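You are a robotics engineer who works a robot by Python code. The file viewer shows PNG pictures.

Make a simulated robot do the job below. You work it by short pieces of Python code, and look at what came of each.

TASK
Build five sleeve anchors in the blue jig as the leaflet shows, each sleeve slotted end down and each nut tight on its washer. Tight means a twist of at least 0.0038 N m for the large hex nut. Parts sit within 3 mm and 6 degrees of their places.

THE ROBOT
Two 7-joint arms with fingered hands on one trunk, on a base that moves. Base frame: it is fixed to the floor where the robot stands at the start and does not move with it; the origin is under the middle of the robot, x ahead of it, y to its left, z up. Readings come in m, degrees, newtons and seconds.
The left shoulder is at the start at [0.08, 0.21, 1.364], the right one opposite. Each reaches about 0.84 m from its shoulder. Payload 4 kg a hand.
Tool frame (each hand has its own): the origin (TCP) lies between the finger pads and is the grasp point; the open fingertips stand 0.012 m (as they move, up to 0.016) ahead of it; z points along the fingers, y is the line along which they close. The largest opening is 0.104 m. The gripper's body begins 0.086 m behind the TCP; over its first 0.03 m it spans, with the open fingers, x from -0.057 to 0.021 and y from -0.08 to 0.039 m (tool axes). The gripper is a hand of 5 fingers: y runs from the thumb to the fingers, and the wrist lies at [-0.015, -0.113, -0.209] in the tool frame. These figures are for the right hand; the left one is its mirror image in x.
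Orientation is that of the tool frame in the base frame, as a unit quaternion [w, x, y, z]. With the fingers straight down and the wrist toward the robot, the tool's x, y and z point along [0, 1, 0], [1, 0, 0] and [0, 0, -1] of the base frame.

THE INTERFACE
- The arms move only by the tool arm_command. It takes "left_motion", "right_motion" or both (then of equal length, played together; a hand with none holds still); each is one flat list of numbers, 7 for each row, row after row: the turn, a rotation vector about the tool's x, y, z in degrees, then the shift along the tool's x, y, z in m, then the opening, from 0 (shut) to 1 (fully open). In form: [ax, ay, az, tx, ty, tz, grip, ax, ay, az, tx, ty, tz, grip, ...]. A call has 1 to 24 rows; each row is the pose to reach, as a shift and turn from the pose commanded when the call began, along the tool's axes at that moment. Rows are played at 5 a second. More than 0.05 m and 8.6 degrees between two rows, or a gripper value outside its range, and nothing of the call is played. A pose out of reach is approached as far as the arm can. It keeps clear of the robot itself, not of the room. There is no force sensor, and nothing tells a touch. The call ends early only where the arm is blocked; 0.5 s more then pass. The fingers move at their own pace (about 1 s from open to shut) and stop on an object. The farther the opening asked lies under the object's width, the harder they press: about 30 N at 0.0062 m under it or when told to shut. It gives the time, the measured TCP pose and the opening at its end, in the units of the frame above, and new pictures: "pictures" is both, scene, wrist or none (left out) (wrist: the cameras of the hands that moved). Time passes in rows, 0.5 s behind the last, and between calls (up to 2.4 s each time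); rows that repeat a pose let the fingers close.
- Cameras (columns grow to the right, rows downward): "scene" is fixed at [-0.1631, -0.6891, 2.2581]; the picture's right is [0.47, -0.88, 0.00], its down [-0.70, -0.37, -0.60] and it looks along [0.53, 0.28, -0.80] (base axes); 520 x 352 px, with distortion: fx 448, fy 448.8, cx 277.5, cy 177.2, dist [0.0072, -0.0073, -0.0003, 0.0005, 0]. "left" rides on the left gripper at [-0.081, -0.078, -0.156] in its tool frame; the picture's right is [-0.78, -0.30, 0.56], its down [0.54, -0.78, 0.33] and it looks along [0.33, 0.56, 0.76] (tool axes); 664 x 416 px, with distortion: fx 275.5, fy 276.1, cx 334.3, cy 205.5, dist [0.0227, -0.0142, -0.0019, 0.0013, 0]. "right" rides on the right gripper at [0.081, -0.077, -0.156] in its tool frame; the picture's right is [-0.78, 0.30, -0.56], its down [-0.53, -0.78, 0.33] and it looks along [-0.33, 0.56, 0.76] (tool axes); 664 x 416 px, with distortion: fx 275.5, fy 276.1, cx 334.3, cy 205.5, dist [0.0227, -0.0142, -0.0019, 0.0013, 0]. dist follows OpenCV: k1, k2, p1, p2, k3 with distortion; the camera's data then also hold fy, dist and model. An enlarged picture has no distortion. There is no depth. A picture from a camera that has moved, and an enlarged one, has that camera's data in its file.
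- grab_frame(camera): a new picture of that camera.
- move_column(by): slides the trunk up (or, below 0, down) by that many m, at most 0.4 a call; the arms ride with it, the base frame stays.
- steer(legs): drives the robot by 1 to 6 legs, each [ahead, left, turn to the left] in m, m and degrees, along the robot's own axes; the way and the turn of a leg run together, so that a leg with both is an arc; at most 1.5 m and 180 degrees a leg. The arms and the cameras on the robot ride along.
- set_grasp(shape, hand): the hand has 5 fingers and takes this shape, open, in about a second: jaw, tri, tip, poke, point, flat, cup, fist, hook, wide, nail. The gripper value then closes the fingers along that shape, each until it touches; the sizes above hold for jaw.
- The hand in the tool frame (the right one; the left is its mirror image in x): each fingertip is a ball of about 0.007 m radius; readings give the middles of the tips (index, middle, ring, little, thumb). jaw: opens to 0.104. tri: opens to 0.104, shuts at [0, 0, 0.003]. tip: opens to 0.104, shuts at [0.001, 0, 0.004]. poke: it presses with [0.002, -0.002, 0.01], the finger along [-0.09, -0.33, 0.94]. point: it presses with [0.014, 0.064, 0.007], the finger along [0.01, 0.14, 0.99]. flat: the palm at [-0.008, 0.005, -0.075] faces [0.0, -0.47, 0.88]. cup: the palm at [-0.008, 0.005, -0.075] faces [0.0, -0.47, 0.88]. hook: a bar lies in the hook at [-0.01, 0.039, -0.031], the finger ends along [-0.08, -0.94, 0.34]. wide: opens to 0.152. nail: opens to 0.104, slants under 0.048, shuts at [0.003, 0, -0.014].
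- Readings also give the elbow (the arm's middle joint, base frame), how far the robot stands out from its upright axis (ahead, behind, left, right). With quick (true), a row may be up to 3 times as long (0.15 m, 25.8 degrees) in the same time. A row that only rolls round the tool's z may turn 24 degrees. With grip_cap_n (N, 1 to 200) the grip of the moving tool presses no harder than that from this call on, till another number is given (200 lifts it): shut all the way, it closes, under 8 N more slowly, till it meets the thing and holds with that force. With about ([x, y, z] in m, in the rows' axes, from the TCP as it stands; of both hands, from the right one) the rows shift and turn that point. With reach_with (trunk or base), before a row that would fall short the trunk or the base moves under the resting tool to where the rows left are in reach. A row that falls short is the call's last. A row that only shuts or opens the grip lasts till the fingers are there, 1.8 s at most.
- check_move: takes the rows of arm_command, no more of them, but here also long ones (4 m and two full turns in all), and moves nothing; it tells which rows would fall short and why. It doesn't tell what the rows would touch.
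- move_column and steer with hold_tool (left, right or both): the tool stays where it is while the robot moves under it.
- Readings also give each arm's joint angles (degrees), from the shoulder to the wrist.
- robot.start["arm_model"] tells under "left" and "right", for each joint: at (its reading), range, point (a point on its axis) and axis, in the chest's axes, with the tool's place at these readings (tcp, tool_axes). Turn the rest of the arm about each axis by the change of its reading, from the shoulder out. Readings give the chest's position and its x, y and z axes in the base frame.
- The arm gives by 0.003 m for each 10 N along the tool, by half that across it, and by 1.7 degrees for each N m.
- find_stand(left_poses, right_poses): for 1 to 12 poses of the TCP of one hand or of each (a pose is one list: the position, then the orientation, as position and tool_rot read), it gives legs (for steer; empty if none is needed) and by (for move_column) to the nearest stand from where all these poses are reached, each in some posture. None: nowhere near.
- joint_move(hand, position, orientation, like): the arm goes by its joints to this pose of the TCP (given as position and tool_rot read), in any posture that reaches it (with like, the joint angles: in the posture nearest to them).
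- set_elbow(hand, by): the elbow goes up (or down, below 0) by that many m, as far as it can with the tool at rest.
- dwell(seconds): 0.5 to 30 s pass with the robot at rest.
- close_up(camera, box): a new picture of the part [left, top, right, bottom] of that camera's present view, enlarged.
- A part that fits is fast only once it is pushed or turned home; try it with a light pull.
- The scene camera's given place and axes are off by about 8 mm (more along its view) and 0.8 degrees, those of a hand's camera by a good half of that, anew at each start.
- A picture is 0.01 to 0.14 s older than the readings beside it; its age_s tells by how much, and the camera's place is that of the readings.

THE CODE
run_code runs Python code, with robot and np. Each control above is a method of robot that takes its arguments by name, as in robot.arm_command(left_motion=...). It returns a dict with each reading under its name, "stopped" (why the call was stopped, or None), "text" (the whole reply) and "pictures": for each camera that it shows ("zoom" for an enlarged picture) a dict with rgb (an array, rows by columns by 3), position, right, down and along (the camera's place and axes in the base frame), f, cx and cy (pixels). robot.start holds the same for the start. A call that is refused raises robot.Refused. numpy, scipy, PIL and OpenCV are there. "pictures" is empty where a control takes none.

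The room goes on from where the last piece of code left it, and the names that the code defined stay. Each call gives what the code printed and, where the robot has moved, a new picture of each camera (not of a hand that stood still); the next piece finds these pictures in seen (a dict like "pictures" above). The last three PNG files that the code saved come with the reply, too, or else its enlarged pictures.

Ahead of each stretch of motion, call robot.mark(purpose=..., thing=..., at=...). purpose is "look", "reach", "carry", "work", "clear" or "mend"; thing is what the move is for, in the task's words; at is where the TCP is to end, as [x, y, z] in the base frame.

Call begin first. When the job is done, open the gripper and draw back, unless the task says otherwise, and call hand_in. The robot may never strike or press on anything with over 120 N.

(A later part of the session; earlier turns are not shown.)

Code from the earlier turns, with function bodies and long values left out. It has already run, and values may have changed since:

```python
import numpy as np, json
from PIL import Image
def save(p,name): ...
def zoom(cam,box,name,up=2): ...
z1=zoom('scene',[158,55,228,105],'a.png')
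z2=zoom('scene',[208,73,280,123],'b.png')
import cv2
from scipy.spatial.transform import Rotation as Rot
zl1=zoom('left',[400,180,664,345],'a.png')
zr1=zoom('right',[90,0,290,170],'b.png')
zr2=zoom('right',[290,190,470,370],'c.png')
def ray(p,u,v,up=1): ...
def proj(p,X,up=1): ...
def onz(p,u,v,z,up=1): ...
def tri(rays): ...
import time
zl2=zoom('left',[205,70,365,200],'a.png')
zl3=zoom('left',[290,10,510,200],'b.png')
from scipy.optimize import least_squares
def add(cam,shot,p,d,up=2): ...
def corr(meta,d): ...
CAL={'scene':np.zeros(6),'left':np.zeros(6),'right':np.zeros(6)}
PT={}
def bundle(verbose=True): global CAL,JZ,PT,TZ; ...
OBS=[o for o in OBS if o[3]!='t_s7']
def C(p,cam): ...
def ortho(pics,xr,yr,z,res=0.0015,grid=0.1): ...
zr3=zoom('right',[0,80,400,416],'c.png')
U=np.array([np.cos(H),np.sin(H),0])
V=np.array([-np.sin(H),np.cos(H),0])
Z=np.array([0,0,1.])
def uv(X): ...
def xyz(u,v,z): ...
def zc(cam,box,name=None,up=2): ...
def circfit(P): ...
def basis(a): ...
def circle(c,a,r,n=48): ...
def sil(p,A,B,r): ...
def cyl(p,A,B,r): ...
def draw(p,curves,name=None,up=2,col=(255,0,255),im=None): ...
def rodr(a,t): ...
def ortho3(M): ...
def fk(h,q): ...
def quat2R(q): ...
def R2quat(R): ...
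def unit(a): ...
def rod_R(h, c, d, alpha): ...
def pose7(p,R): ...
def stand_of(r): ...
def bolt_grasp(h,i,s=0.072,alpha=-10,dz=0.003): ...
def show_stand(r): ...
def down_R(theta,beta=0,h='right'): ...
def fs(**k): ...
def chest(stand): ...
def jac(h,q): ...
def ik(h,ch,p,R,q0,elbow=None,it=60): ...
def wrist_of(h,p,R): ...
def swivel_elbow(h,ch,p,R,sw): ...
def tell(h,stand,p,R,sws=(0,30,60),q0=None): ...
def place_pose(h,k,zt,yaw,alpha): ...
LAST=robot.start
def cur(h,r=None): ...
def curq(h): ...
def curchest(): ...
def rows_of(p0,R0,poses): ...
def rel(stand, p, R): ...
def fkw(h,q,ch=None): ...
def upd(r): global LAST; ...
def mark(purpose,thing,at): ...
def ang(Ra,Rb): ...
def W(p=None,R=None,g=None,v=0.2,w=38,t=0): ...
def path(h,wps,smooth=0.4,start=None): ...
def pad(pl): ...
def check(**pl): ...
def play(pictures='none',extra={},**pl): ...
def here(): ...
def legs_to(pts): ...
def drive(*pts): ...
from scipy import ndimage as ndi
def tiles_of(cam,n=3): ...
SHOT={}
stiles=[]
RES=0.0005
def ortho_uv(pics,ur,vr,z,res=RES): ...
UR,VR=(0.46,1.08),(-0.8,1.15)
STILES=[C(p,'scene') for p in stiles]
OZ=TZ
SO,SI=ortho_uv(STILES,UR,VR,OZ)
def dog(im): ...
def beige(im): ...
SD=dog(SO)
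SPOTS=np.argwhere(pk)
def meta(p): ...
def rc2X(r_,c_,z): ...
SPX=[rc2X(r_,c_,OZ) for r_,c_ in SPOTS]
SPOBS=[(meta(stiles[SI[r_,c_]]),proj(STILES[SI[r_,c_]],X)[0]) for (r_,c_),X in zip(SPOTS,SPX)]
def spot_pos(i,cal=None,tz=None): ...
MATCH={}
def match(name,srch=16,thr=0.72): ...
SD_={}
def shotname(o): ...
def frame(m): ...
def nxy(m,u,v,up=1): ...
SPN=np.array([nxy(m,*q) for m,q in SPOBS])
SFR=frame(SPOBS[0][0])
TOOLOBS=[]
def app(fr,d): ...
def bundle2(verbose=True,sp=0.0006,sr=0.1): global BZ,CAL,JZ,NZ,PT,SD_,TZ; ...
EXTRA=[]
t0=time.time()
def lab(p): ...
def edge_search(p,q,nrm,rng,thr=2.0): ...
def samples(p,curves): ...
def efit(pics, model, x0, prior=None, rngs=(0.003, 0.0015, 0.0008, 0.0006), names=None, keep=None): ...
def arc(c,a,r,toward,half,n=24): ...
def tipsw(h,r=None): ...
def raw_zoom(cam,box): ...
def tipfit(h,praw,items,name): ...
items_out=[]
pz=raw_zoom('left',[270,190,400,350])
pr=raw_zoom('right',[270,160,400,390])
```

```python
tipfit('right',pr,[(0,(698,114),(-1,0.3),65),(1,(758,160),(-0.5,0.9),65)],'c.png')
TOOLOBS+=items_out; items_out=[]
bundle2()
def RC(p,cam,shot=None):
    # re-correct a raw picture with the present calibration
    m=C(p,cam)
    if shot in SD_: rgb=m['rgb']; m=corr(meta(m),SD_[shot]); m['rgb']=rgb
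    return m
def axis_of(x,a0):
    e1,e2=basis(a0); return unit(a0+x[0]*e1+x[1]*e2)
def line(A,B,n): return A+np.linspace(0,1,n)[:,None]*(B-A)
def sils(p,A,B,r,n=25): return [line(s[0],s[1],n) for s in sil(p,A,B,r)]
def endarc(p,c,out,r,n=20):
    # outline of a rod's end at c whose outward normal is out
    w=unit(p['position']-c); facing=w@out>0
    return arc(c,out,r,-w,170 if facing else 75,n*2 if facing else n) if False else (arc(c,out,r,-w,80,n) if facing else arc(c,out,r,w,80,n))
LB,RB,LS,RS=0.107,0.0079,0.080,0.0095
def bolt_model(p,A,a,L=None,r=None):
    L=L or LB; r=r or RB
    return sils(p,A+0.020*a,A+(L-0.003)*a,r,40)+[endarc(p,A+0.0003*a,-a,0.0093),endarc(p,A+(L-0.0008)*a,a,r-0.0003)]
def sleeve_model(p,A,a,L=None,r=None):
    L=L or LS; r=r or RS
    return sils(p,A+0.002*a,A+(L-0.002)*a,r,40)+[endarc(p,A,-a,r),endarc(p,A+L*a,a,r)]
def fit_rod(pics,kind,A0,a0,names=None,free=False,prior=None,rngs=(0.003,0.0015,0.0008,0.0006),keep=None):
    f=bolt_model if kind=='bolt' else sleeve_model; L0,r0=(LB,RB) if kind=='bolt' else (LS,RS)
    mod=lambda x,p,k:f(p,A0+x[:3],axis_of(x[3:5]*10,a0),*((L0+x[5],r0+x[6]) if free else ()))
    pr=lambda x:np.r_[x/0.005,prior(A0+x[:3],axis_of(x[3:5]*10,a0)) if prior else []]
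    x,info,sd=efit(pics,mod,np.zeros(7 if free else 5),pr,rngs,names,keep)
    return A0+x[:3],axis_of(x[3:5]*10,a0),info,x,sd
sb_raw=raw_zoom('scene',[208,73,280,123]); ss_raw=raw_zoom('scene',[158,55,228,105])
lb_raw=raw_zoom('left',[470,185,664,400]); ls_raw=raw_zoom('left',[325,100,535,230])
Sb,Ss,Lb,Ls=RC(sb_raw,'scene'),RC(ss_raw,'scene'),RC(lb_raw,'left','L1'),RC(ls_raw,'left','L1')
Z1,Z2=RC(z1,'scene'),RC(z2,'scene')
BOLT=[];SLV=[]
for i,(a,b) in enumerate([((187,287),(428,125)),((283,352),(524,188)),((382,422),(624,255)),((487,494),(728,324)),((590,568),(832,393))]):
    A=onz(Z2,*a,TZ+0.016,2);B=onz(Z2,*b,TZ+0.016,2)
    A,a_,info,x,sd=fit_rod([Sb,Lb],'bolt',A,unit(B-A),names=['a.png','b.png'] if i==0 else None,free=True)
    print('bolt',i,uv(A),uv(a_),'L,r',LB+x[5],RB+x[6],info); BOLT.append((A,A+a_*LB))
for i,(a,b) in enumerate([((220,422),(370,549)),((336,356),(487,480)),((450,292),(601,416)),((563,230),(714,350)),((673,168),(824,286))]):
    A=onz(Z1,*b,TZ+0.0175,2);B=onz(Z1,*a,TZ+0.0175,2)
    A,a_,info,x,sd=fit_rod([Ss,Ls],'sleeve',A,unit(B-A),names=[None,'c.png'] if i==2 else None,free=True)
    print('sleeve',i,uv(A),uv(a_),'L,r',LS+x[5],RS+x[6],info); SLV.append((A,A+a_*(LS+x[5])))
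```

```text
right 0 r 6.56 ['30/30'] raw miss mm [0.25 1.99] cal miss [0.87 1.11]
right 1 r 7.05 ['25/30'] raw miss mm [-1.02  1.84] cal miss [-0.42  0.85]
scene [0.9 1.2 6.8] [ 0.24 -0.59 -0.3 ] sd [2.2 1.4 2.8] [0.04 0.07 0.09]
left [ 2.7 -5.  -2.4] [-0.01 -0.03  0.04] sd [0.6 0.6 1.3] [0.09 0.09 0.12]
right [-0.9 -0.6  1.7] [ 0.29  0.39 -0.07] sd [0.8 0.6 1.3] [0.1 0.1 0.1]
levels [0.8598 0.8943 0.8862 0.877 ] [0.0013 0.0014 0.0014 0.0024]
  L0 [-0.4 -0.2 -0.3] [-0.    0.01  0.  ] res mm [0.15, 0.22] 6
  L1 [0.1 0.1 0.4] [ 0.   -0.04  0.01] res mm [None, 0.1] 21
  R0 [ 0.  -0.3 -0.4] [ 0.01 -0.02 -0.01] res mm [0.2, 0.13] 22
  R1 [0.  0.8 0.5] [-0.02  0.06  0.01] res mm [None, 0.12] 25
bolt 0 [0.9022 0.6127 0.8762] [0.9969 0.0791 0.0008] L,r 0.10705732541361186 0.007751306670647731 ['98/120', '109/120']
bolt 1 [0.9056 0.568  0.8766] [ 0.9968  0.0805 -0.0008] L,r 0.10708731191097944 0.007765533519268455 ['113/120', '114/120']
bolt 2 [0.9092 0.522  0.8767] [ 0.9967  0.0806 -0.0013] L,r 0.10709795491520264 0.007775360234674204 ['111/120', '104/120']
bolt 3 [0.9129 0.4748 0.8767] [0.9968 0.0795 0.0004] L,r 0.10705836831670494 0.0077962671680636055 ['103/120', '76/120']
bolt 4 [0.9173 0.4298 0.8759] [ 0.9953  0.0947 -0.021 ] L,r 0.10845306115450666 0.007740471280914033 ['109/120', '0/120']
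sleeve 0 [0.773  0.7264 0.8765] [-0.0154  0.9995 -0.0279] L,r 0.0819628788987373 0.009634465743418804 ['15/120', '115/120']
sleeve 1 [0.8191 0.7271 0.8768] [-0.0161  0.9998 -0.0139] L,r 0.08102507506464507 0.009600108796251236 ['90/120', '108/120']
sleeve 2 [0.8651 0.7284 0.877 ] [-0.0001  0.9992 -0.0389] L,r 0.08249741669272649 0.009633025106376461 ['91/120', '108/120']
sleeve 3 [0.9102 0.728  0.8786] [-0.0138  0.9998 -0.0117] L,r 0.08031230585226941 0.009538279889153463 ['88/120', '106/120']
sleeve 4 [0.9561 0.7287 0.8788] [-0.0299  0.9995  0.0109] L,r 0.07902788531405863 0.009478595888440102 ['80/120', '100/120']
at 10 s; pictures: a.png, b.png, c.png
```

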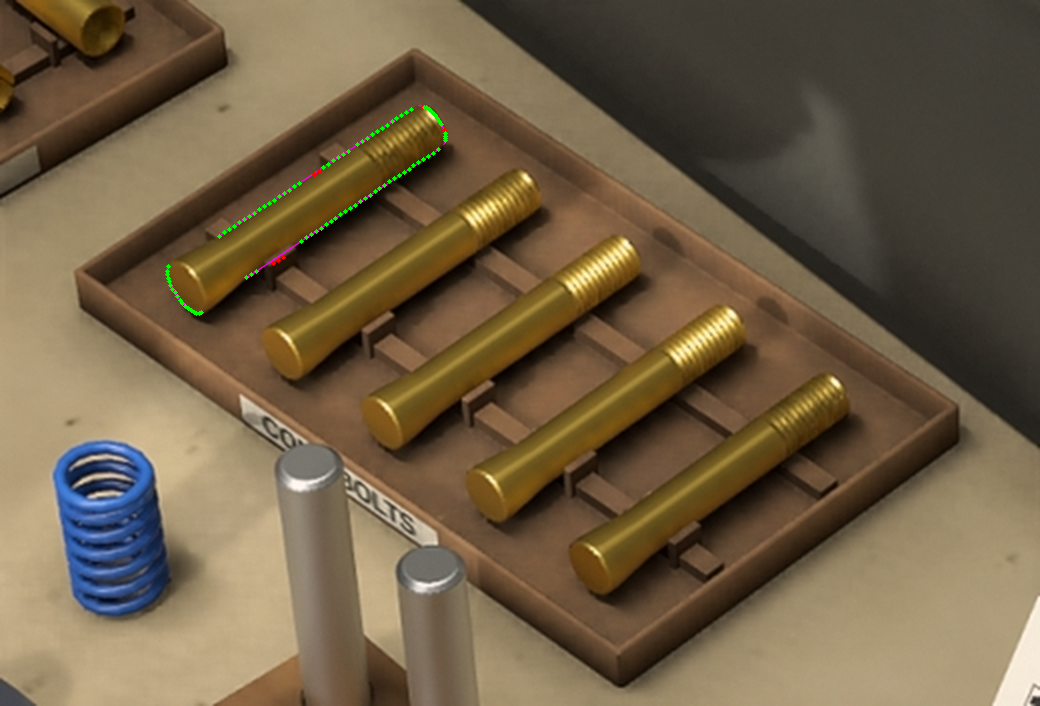

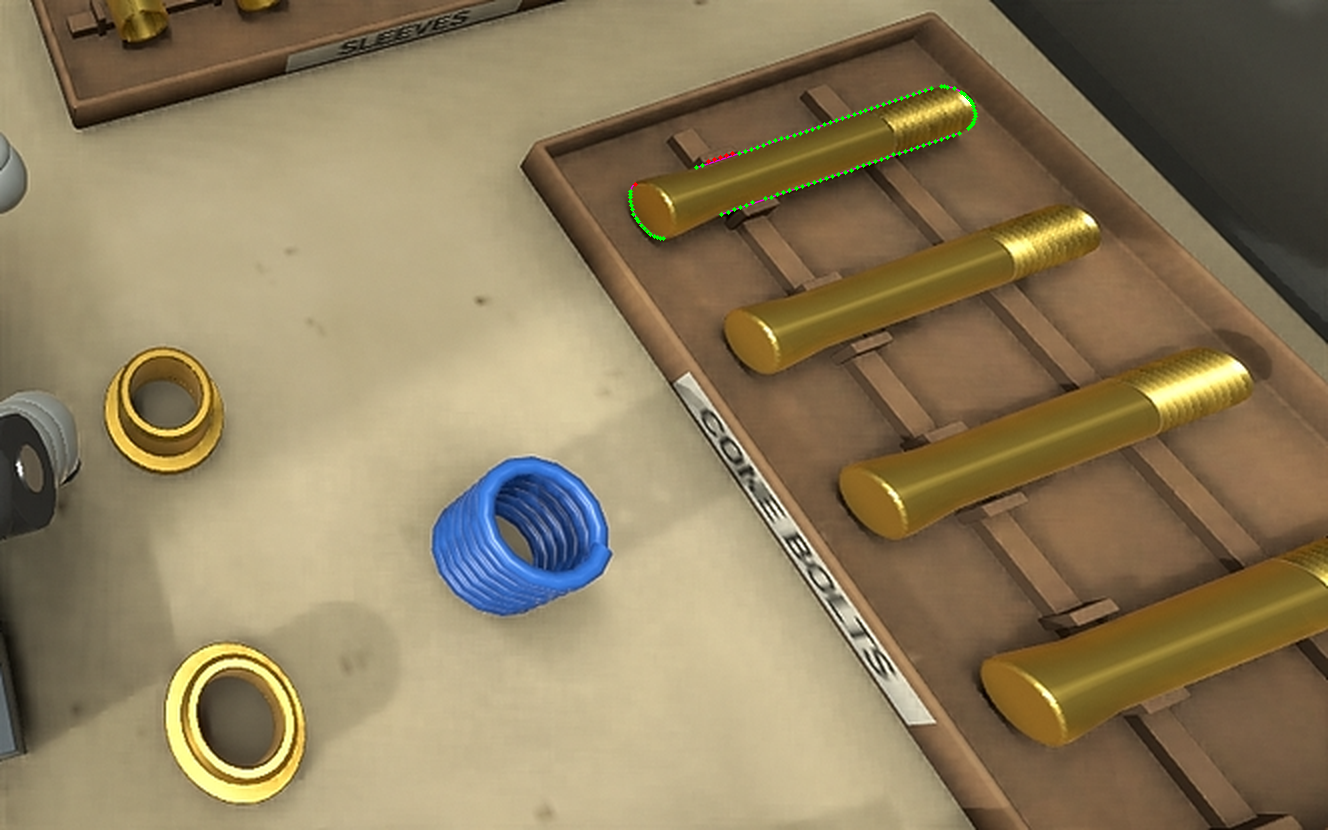

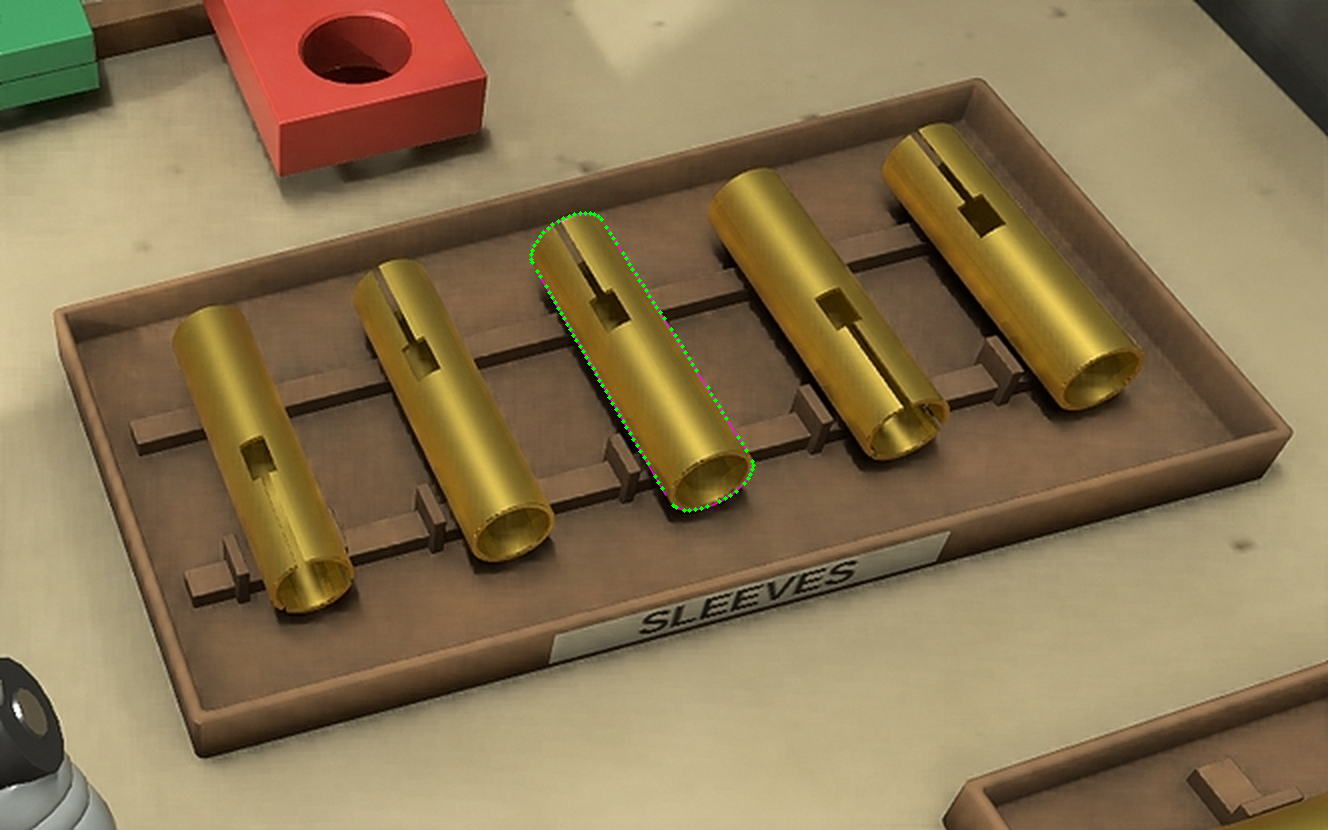

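```python
RB=0.00778
ab=unit(np.mean([unit(B-A) for A,B in BOLT[:4]],0)*[1,1,0])
A4,a4,info,x,sd=fit_rod([Sb],'bolt',BOLT[4][0],ab,prior=lambda A,a:np.r_[(A[2]-0.8766)/0.00005,a[2]/0.0005]); print(uv(A4),uv(a4),info)
BOLT[4]=(A4,A4+LB*a4)
BOLT=[(np.r_[A[:2],0.8766],np.r_[A[:2],0.8766]+ab*LB) for A,B in BOLT]
for q in [(803,91),(826,85),(668,133),(690,128)]: print('rail s',(onz(Lb,*q,0.8688,2)-BOLT[0][0])@ab)
print('tray rim',[(round(float((X-BOLT[0][0])@ab),4),round(float((X-BOLT[0][0])@np.cross(Z,ab)),4)) for X in [onz(Lb,*q,TZ+0.016,2) for q in [(935,14),(537,143),(930,25),(545,151)]]])
def boxcurves(c,R,hs):
    import itertools
    Vv=np.array(list(itertools.product([-1,1],repeat=3)))*hs; out=[]
    for i in range(8):
        for j in range(i+1,8):
            if (Vv[i]!=Vv[j]).sum()==1: out.append(c+Vv[[i,j]]@R.T)
    return out
def around(cam,X,half,name=None):
    base=C(robot.grab_frame(camera=cam)['pictures'][cam],cam) if cam!='scene' else RC(robot.start['pictures']['scene'],'scene')
    X=np.atleast_2d(X); q=proj(base,X); d=((X-base['position'])@base['along']).mean(); m=half*base['f']/d; h_,w_=base['rgb'].shape[:2]
    box=[max(0,q[:,0].min()-m),max(0,q[:,1].min()-m),min(w_,q[:,0].max()+m),min(h_,q[:,1].max()+m)]
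    return raw_zoom(cam,box)
pc_,Rc_=frame(Lb); 
p=RC(around('scene',pc_,0.07),'scene')
draw(p,boxcurves(pc_-0.013*Rc_[:,2],Rc_,np.array([.013,.013,.013]))+[pc_[None]],'a.png')
print('table back edge',[uv(onz(Lb,*q,TZ,2)) for q in [(1000,5),(1325,350)]])
pL,RL=cur('left'); print('cam in tool',RL.T@(pc_-pL))
```

```text
[0.9167 0.4292 0.8766] [ 0.9969  0.0788 -0.0001] ['108/120']
rail s 0.07666818186760646
rail s 0.08490808539205018
rail s 0.02703846798546177
rail s 0.03462165973129868
tray rim [(0.1295, 0.0317), (-0.018, 0.0327), (0.1248, 0.0286), (-0.0174, 0.0292)]
table back edge [array([1.0679, 0.6597, 0.8598]), array([1.0641, 0.5309, 0.8598])]
cam in tool [-0.088  -0.0745 -0.1586]
at 10 s; pictures: a.png
```

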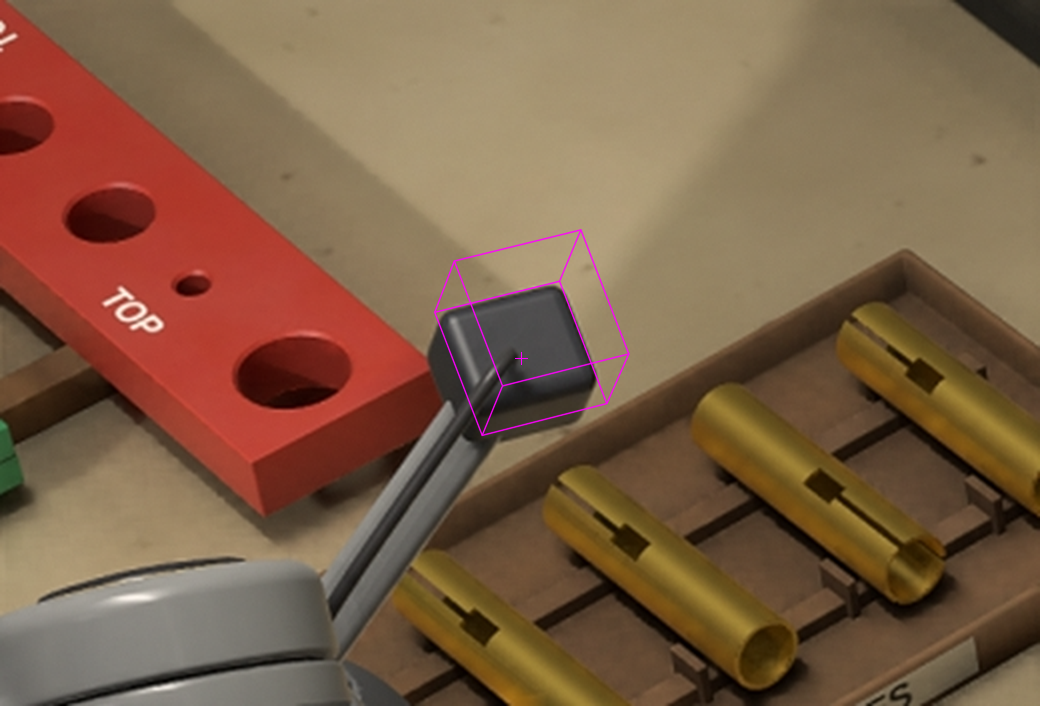

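```python
ALB=-15; SBOLT=0.081
def bolt_grasp(h,i,s=None,alpha=None,dz=-0.0004):
    A,B=BOLT[i]; a=unit(B-A); R=rod_R(h,-a,-Z,ALB if alpha is None else alpha)
    return A+(s or SBOLT)*a+dz*Z-0.0033*R[:,2],R
r=drive((0.47,0.54,0))
g0=bolt_grasp('left',0)
pl=path('left',[W(g0[0]+0.035*Z-0.006*U,g0[1],0.29,v=0.13)])
if check(left=pl): r=play(left=pl)
```

```text
stand (array([0.4682, 0.5361, 1.3643]), np.float64(-0.021798758721872195), [0.62, 0.3489, -19.5])
7 rows: every row is in reach
left at [0.9753 0.6184 0.9151] off mm [-0.8 -0.7  0.7] deg 0.24 w 0.0305 q [-34.7, 32.1, 1.4, 56.7, -38.7, -100.9, 129.8] elbow [0.664 0.667 1.104]
at 14 s; pictures: scene, right, left
```

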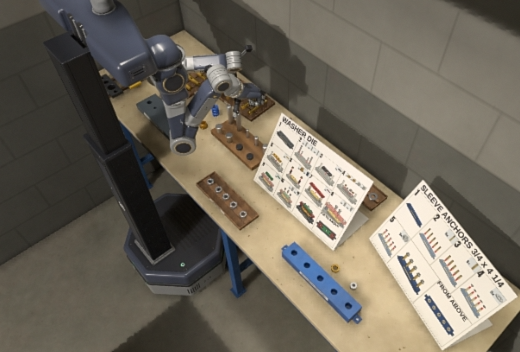

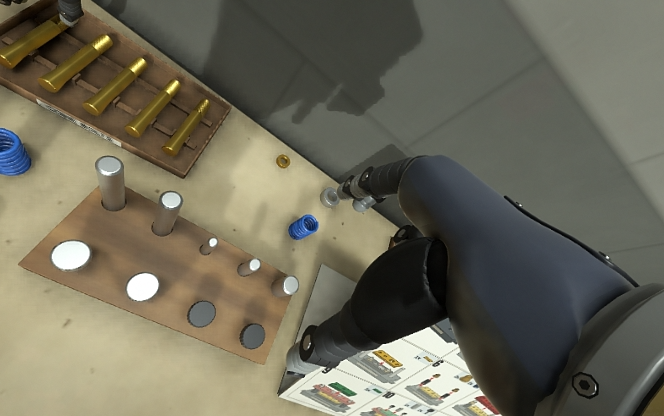

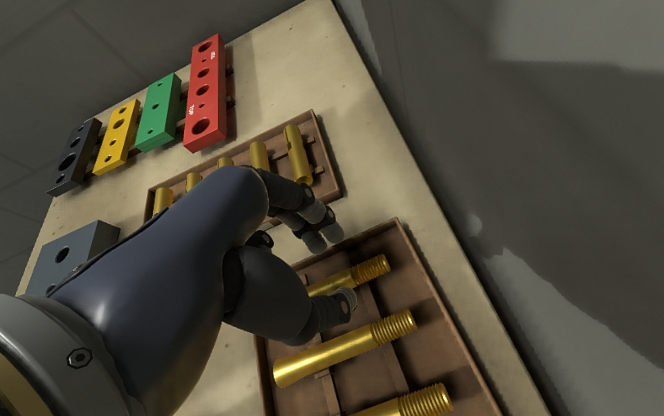

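```python
SHOT['L2']=('left',tiles_of('left')); SHOT['R2']=('right',tiles_of('right'))
for n in ('L2','R2'): match(n)
bundle2()
lb2=raw_zoom('left',[255,215,460,416]); rb2=raw_zoom('right',[0,0,240,185])
Lb2,Rb2,Sb,Lb=RC(lb2,'left','L2'),RC(rb2,'right','R2'),RC(sb_raw,'scene'),RC(lb_raw,'left','L1')
NB=[]
for i in range(5):
    A,a_,info,x,sd=fit_rod([Sb,Lb,Lb2,Rb2],'bolt',BOLT[i][0],ab,names=[None,None,'a.png','b.png'] if i==1 else None,rngs=(0.002,0.001,0.0006))
    print('bolt',i,uv(A),uv(a_),info); NB.append((A,a_))
_=zc('right',[340,190,440,270],'c.png')
print(LAST['left_fingertips'])
```

```text
L2 14 offset mm [1.32 2.04] spread [0.32 0.68]
R2 7 offset mm [0.67 0.81] spread [0.27 0.41]
scene [1.7 1.4 6.8] [ 0.25 -0.61 -0.28] sd [1.9 1.3 2.4] [0.04 0.06 0.07]
left [ 2.8 -5.1 -2.1] [-0.04 -0.05  0.02] sd [0.5 0.5 1.1] [0.08 0.08 0.1 ]
right [-0.8 -0.7  2.1] [ 0.27  0.38 -0.07] sd [0.8 0.6 1.1] [0.09 0.09 0.08]
levels [0.8595 0.894  0.886  0.8767] [0.0011 0.0012 0.0012 0.0022]
  L0 [-0.4 -0.3 -0.4] [0.03 0.02 0.03] res mm [0.15, 0.21] 6
  L1 [0.3 0.  0.4] [ 0.05 -0.02  0.03] res mm [None, 0.09] 21
  L2 [-0.1 -0.   0.1] [-0.08 -0.02 -0.05] res mm [None, 0.06] 14
  R0 [ 0.  -0.4 -0.6] [ 0.02 -0.02 -0.01] res mm [0.2, 0.13] 22
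  R1 [0.  0.5 0.3] [-0.01  0.05  0.01] res mm [None, 0.13] 25
  R2 [-0.   0.2  0.2] [-0.02  0.   -0.  ] res mm [None, 0.26] 7
bolt 0 [0.9031 0.6134 0.875 ] [0.997  0.0775 0.0049] ['58/120', '105/120', '32/120', '79/120']
bolt 1 [0.906  0.5683 0.8762] [ 0.9969  0.079  -0.0005] ['112/120', '114/120', '72/120', '69/120']
bolt 2 [0.9097 0.5223 0.8762] [0.9968 0.0799 0.0007] ['112/120', '108/120', '6/120', '89/120']
bolt 3 [0.9134 0.4751 0.8763] [0.997  0.078  0.0019] ['101/120', '65/120', '0/120', '76/120']
bolt 4 [0.9169 0.4288 0.8772] [ 0.9966  0.0821 -0.0053] ['98/120', '0/120', '0/120', '95/120']
[[-0.0095, 0.0218, 0.0036], [0.0088, 0.0211, 0.0038], [0.0246, -0.0069, -0.0548], [0.0359, -0.0086, -0.0618], [0.0001, -0.025, 0.0028]]
at 14 s; pictures: a.png, b.png, c.png
```

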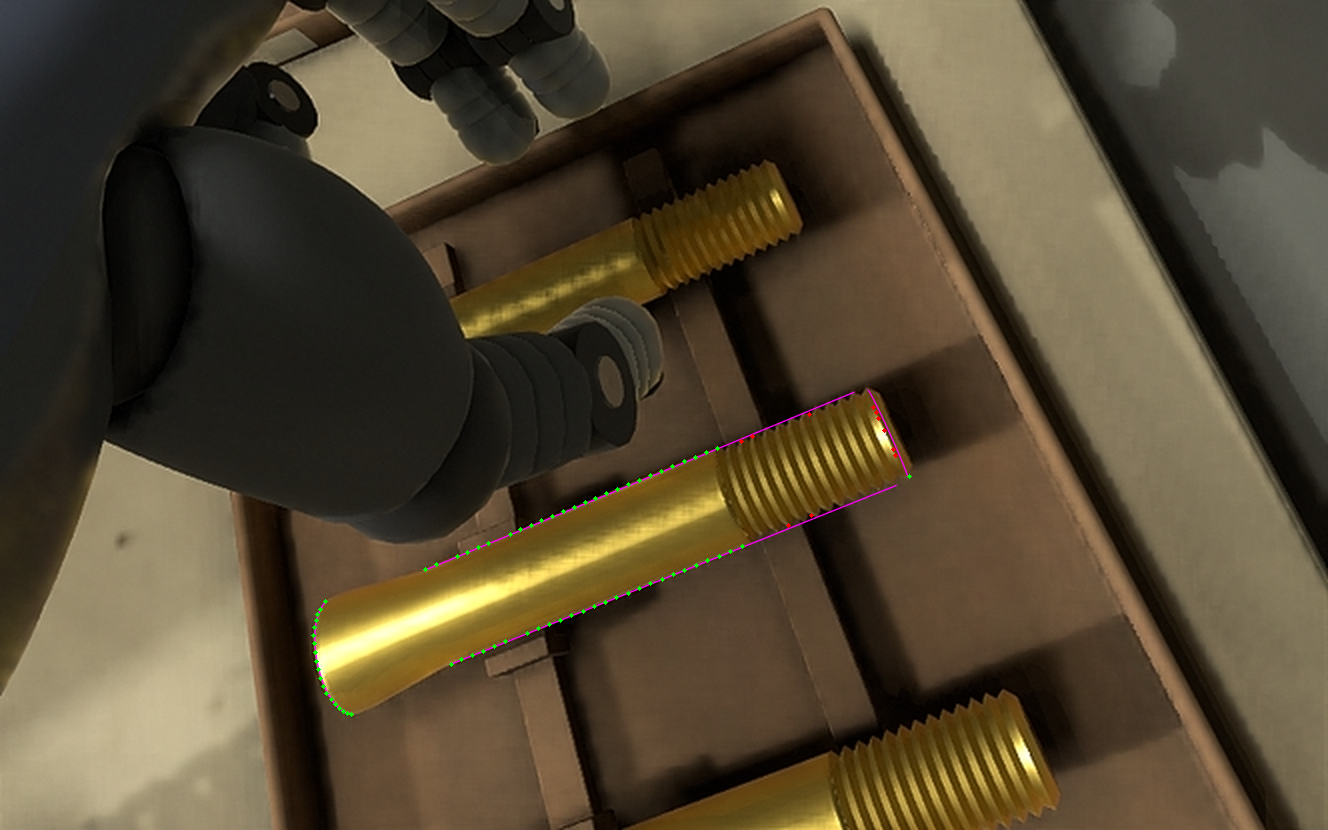

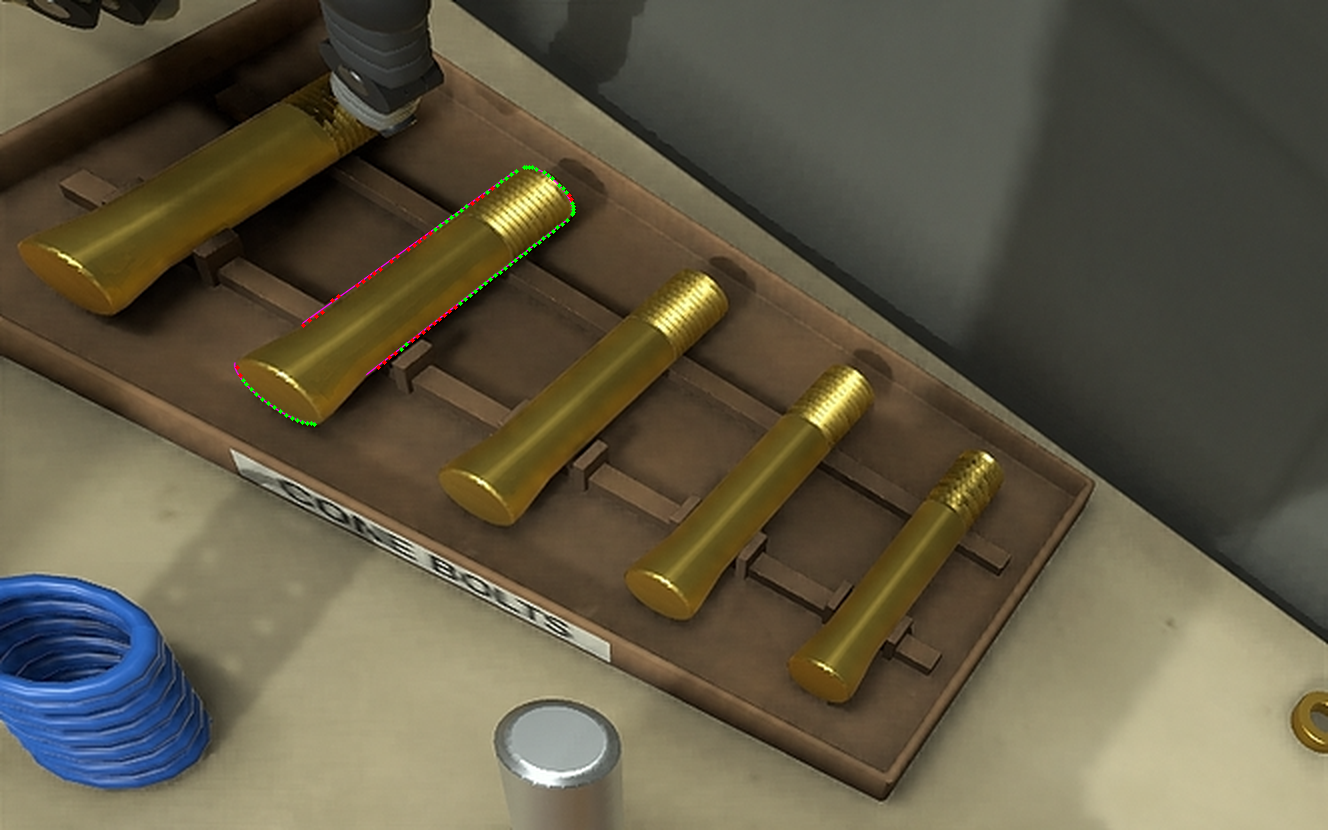

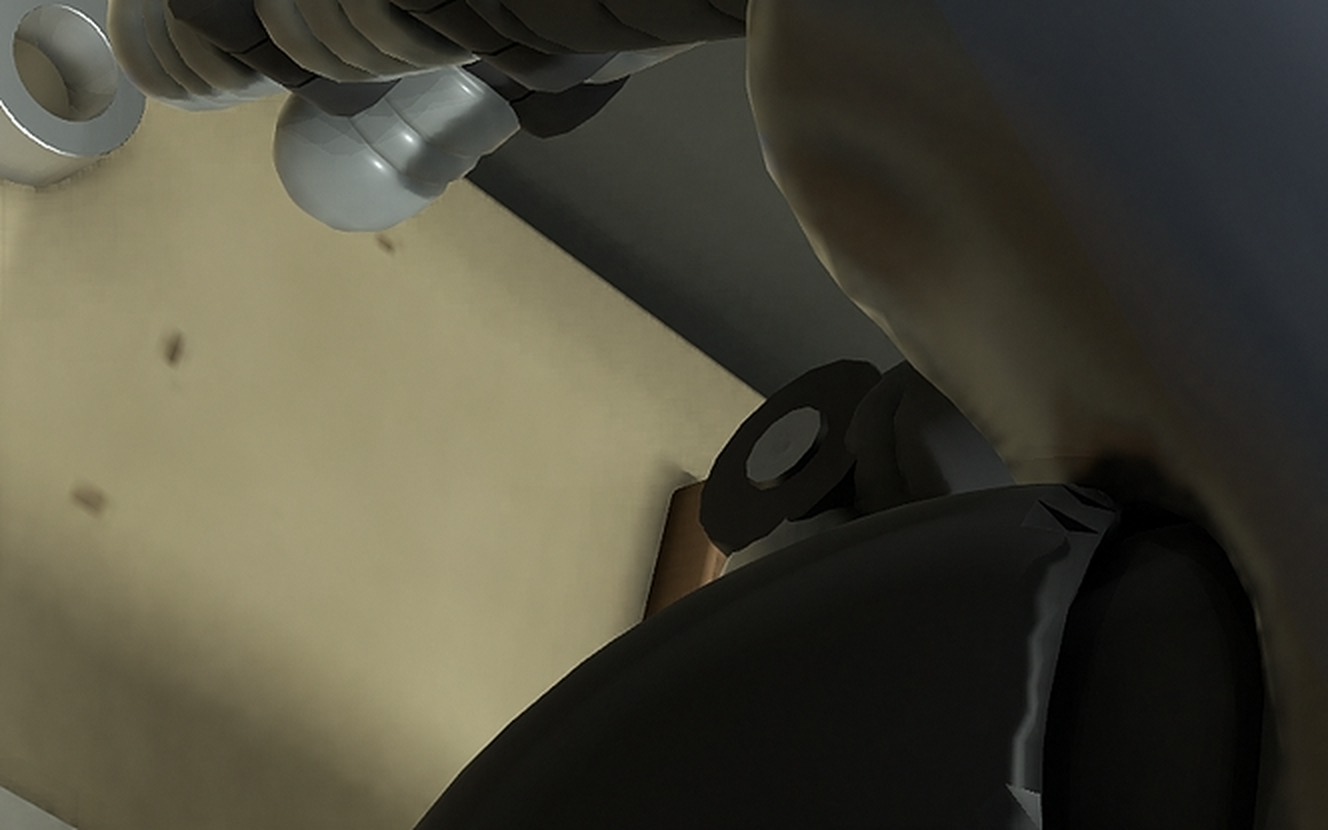

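```python
print('washer tray far-left corner',uv(onz(_,672,490,TZ,2)),uv(onz(_,645,615,TZ,2)))
ab=unit(0.9969*U+0.079*V)
BOLT=[(np.r_[A[:2],0.8762],np.r_[A[:2],0.8762]+ab*LB) for A,a_ in NB]
A0=xyz(0.9027,0.6131,0.8762); BOLT[0]=(A0,A0+ab*LB)
g0=bolt_grasp('left',0)
pl=path('left',[W(g0[0]+0.018*Z,g0[1],v=0.07),W(*g0,v=0.045)]); pl+=[pl[-1],(g0[0],g0[1],0.0)]
r=play(left=pl)
print(r['left_fingertips']); print([uv(t) for t in tipsw('left')[[0,1,4]]])
p=zc('left',[255,190,460,380],None); draw(p,bolt_model(p,BOLT[0][0],ab),'a.png')
p=zc('right',[0,0,200,130],None); _=draw(p,bolt_model(p,BOLT[0][0],ab),'b.png')
```

```text
washer tray far-left corner [1.0316 0.0136 0.8595] [1.0017 0.0137 0.8595]
left at [0.9835 0.6205 0.8824] off mm [1.  1.1 3.4] deg 0.36 w 0.0078 q [-34.0, 34.1, 1.9, 47.6, -38.3, -94.9, 133.7] elbow [0.67  0.662 1.105]
[[-0.0087, 0.0112, 0.0038], [0.0077, 0.0115, 0.0035], [0.0246, -0.0069, -0.0548], [0.0359, -0.0086, -0.0618], [0.0002, -0.0165, 0.0043]]
[array([0.992 , 0.6324, 0.881 ]), array([0.9761, 0.6314, 0.877 ]), array([0.9859, 0.6041, 0.8782])]
at 16 s; pictures: scene, left, a.png, b.png
```

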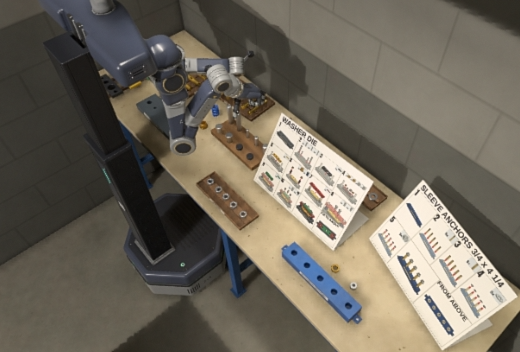

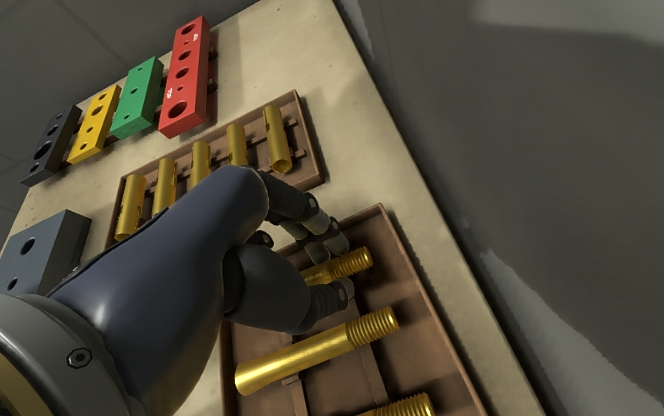

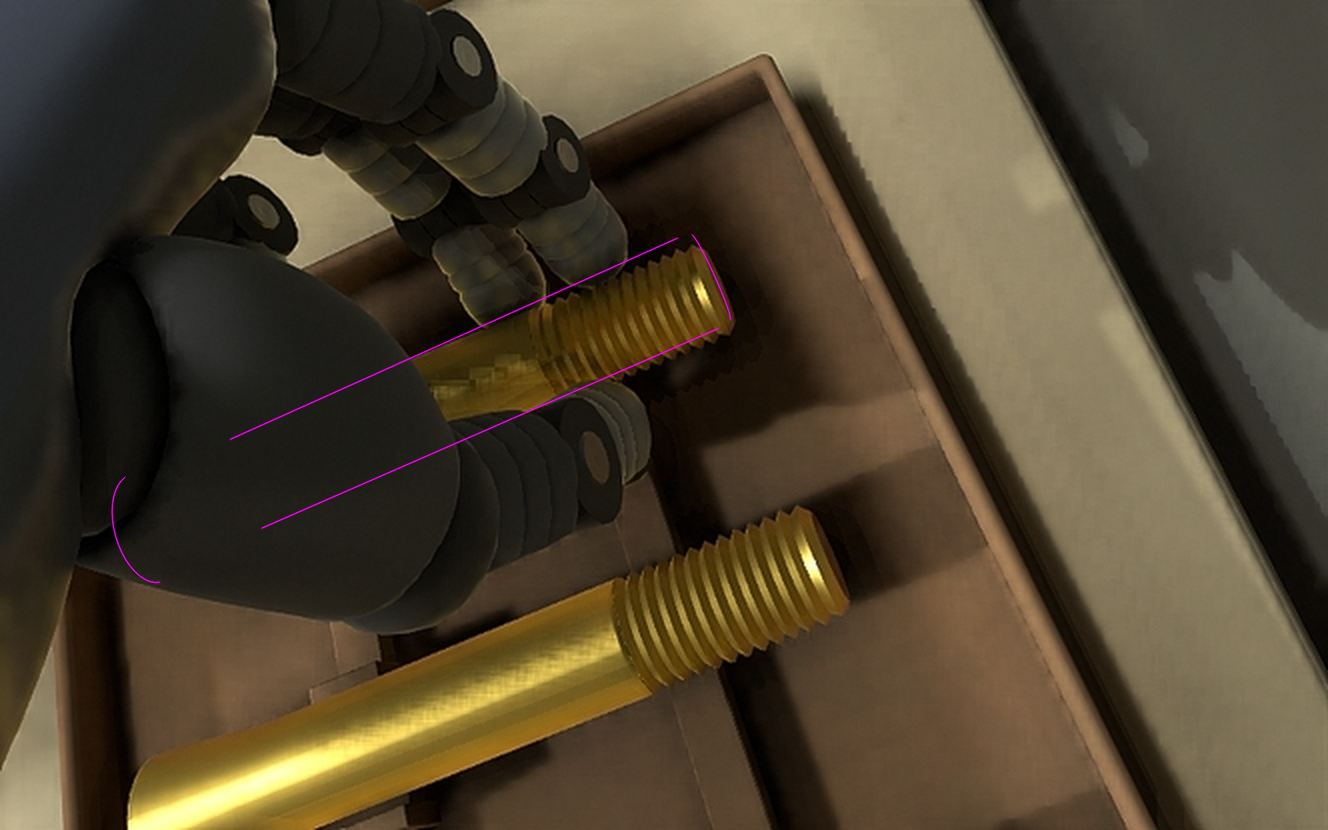

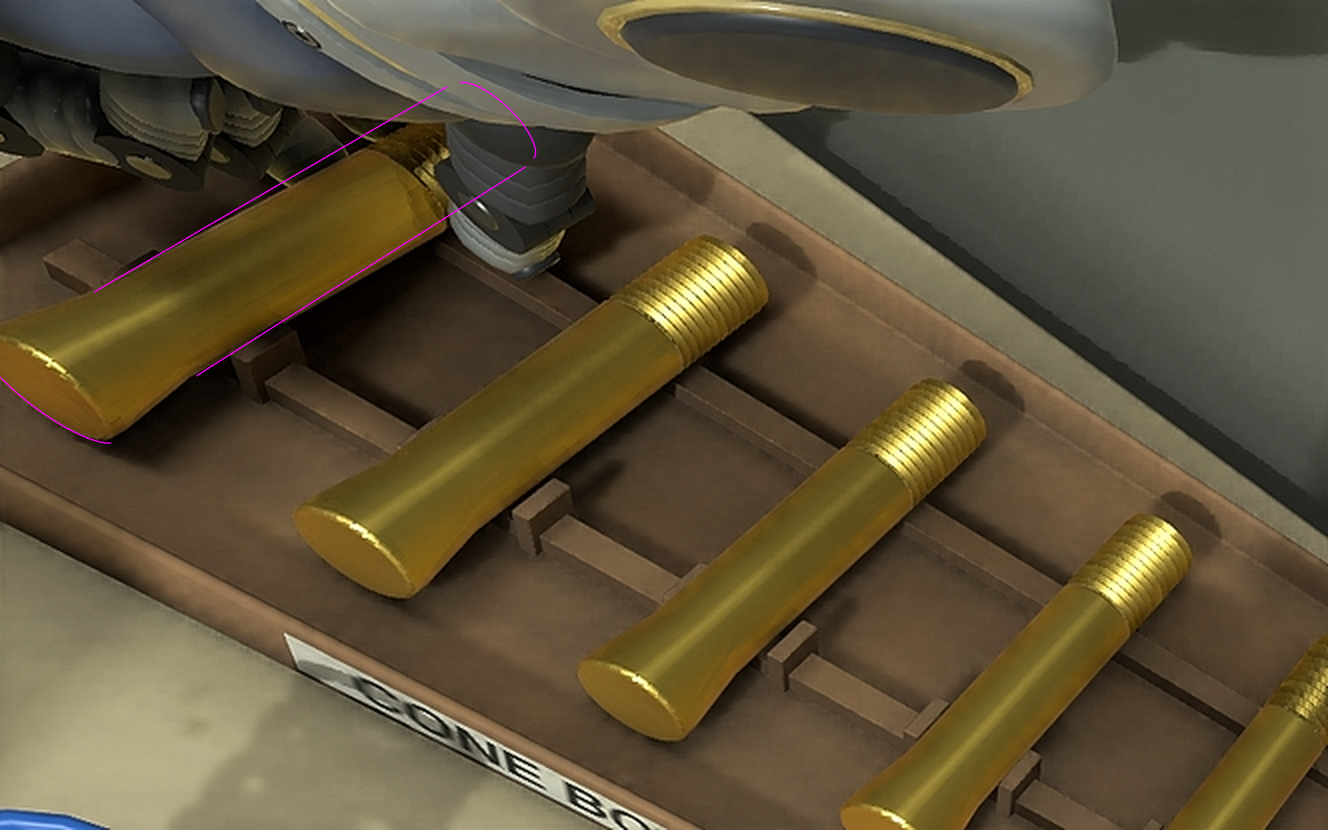

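```python
mark('carry','cone bolt',np.r_[PT['h1'][:2],0.96])
p,R=cur('left')
r=play(left=path('left',[W(p+0.012*Z,v=0.03),W(p+0.035*Z-0.004*U,v=0.06)]))
print(r['left_fingertips'])
def intool(h,A,a):
    p,R=cur(h); return R.T@(A-p),R.T@a
def towld(h,At,at):
    p,R=cur(h); return p+R@At,R@at
At,at=g0[1].T@(BOLT[0][0]-g0[0]-0.0034*Z),g0[1].T@ab
A,a_=towld('left',At,at)
pa=zc('left',[255,190,460,380],None); draw(pa,bolt_model(pa,A,a_),'a.png')
pb=zc('right',[0,0,200,130],None); draw(pb,bolt_model(pb,A,a_),'b.png')
pc=RC(around('scene',[A,A+a_*LB],0.03),'scene'); _=draw(pc,bolt_model(pc,A,a_),'c.png')
```

```text
left at [0.9788 0.6217 0.9138] off mm [-0.8  1.2 -3.6] deg 0.34 w 0.0 q [-34.2, 33.0, 1.6, 55.4, -38.6, -100.5, 129.7] elbow [0.669 0.665 1.103]
[[-0.0092, 0.0049, 0.005], [0.008, 0.0029, 0.0035], [0.025, -0.0069, -0.0561], [0.0359, -0.0086, -0.0618], [-0.0005, 0.0021, 0.0009]]
at 18 s; pictures: scene, left, a.png, b.png, c.png
```

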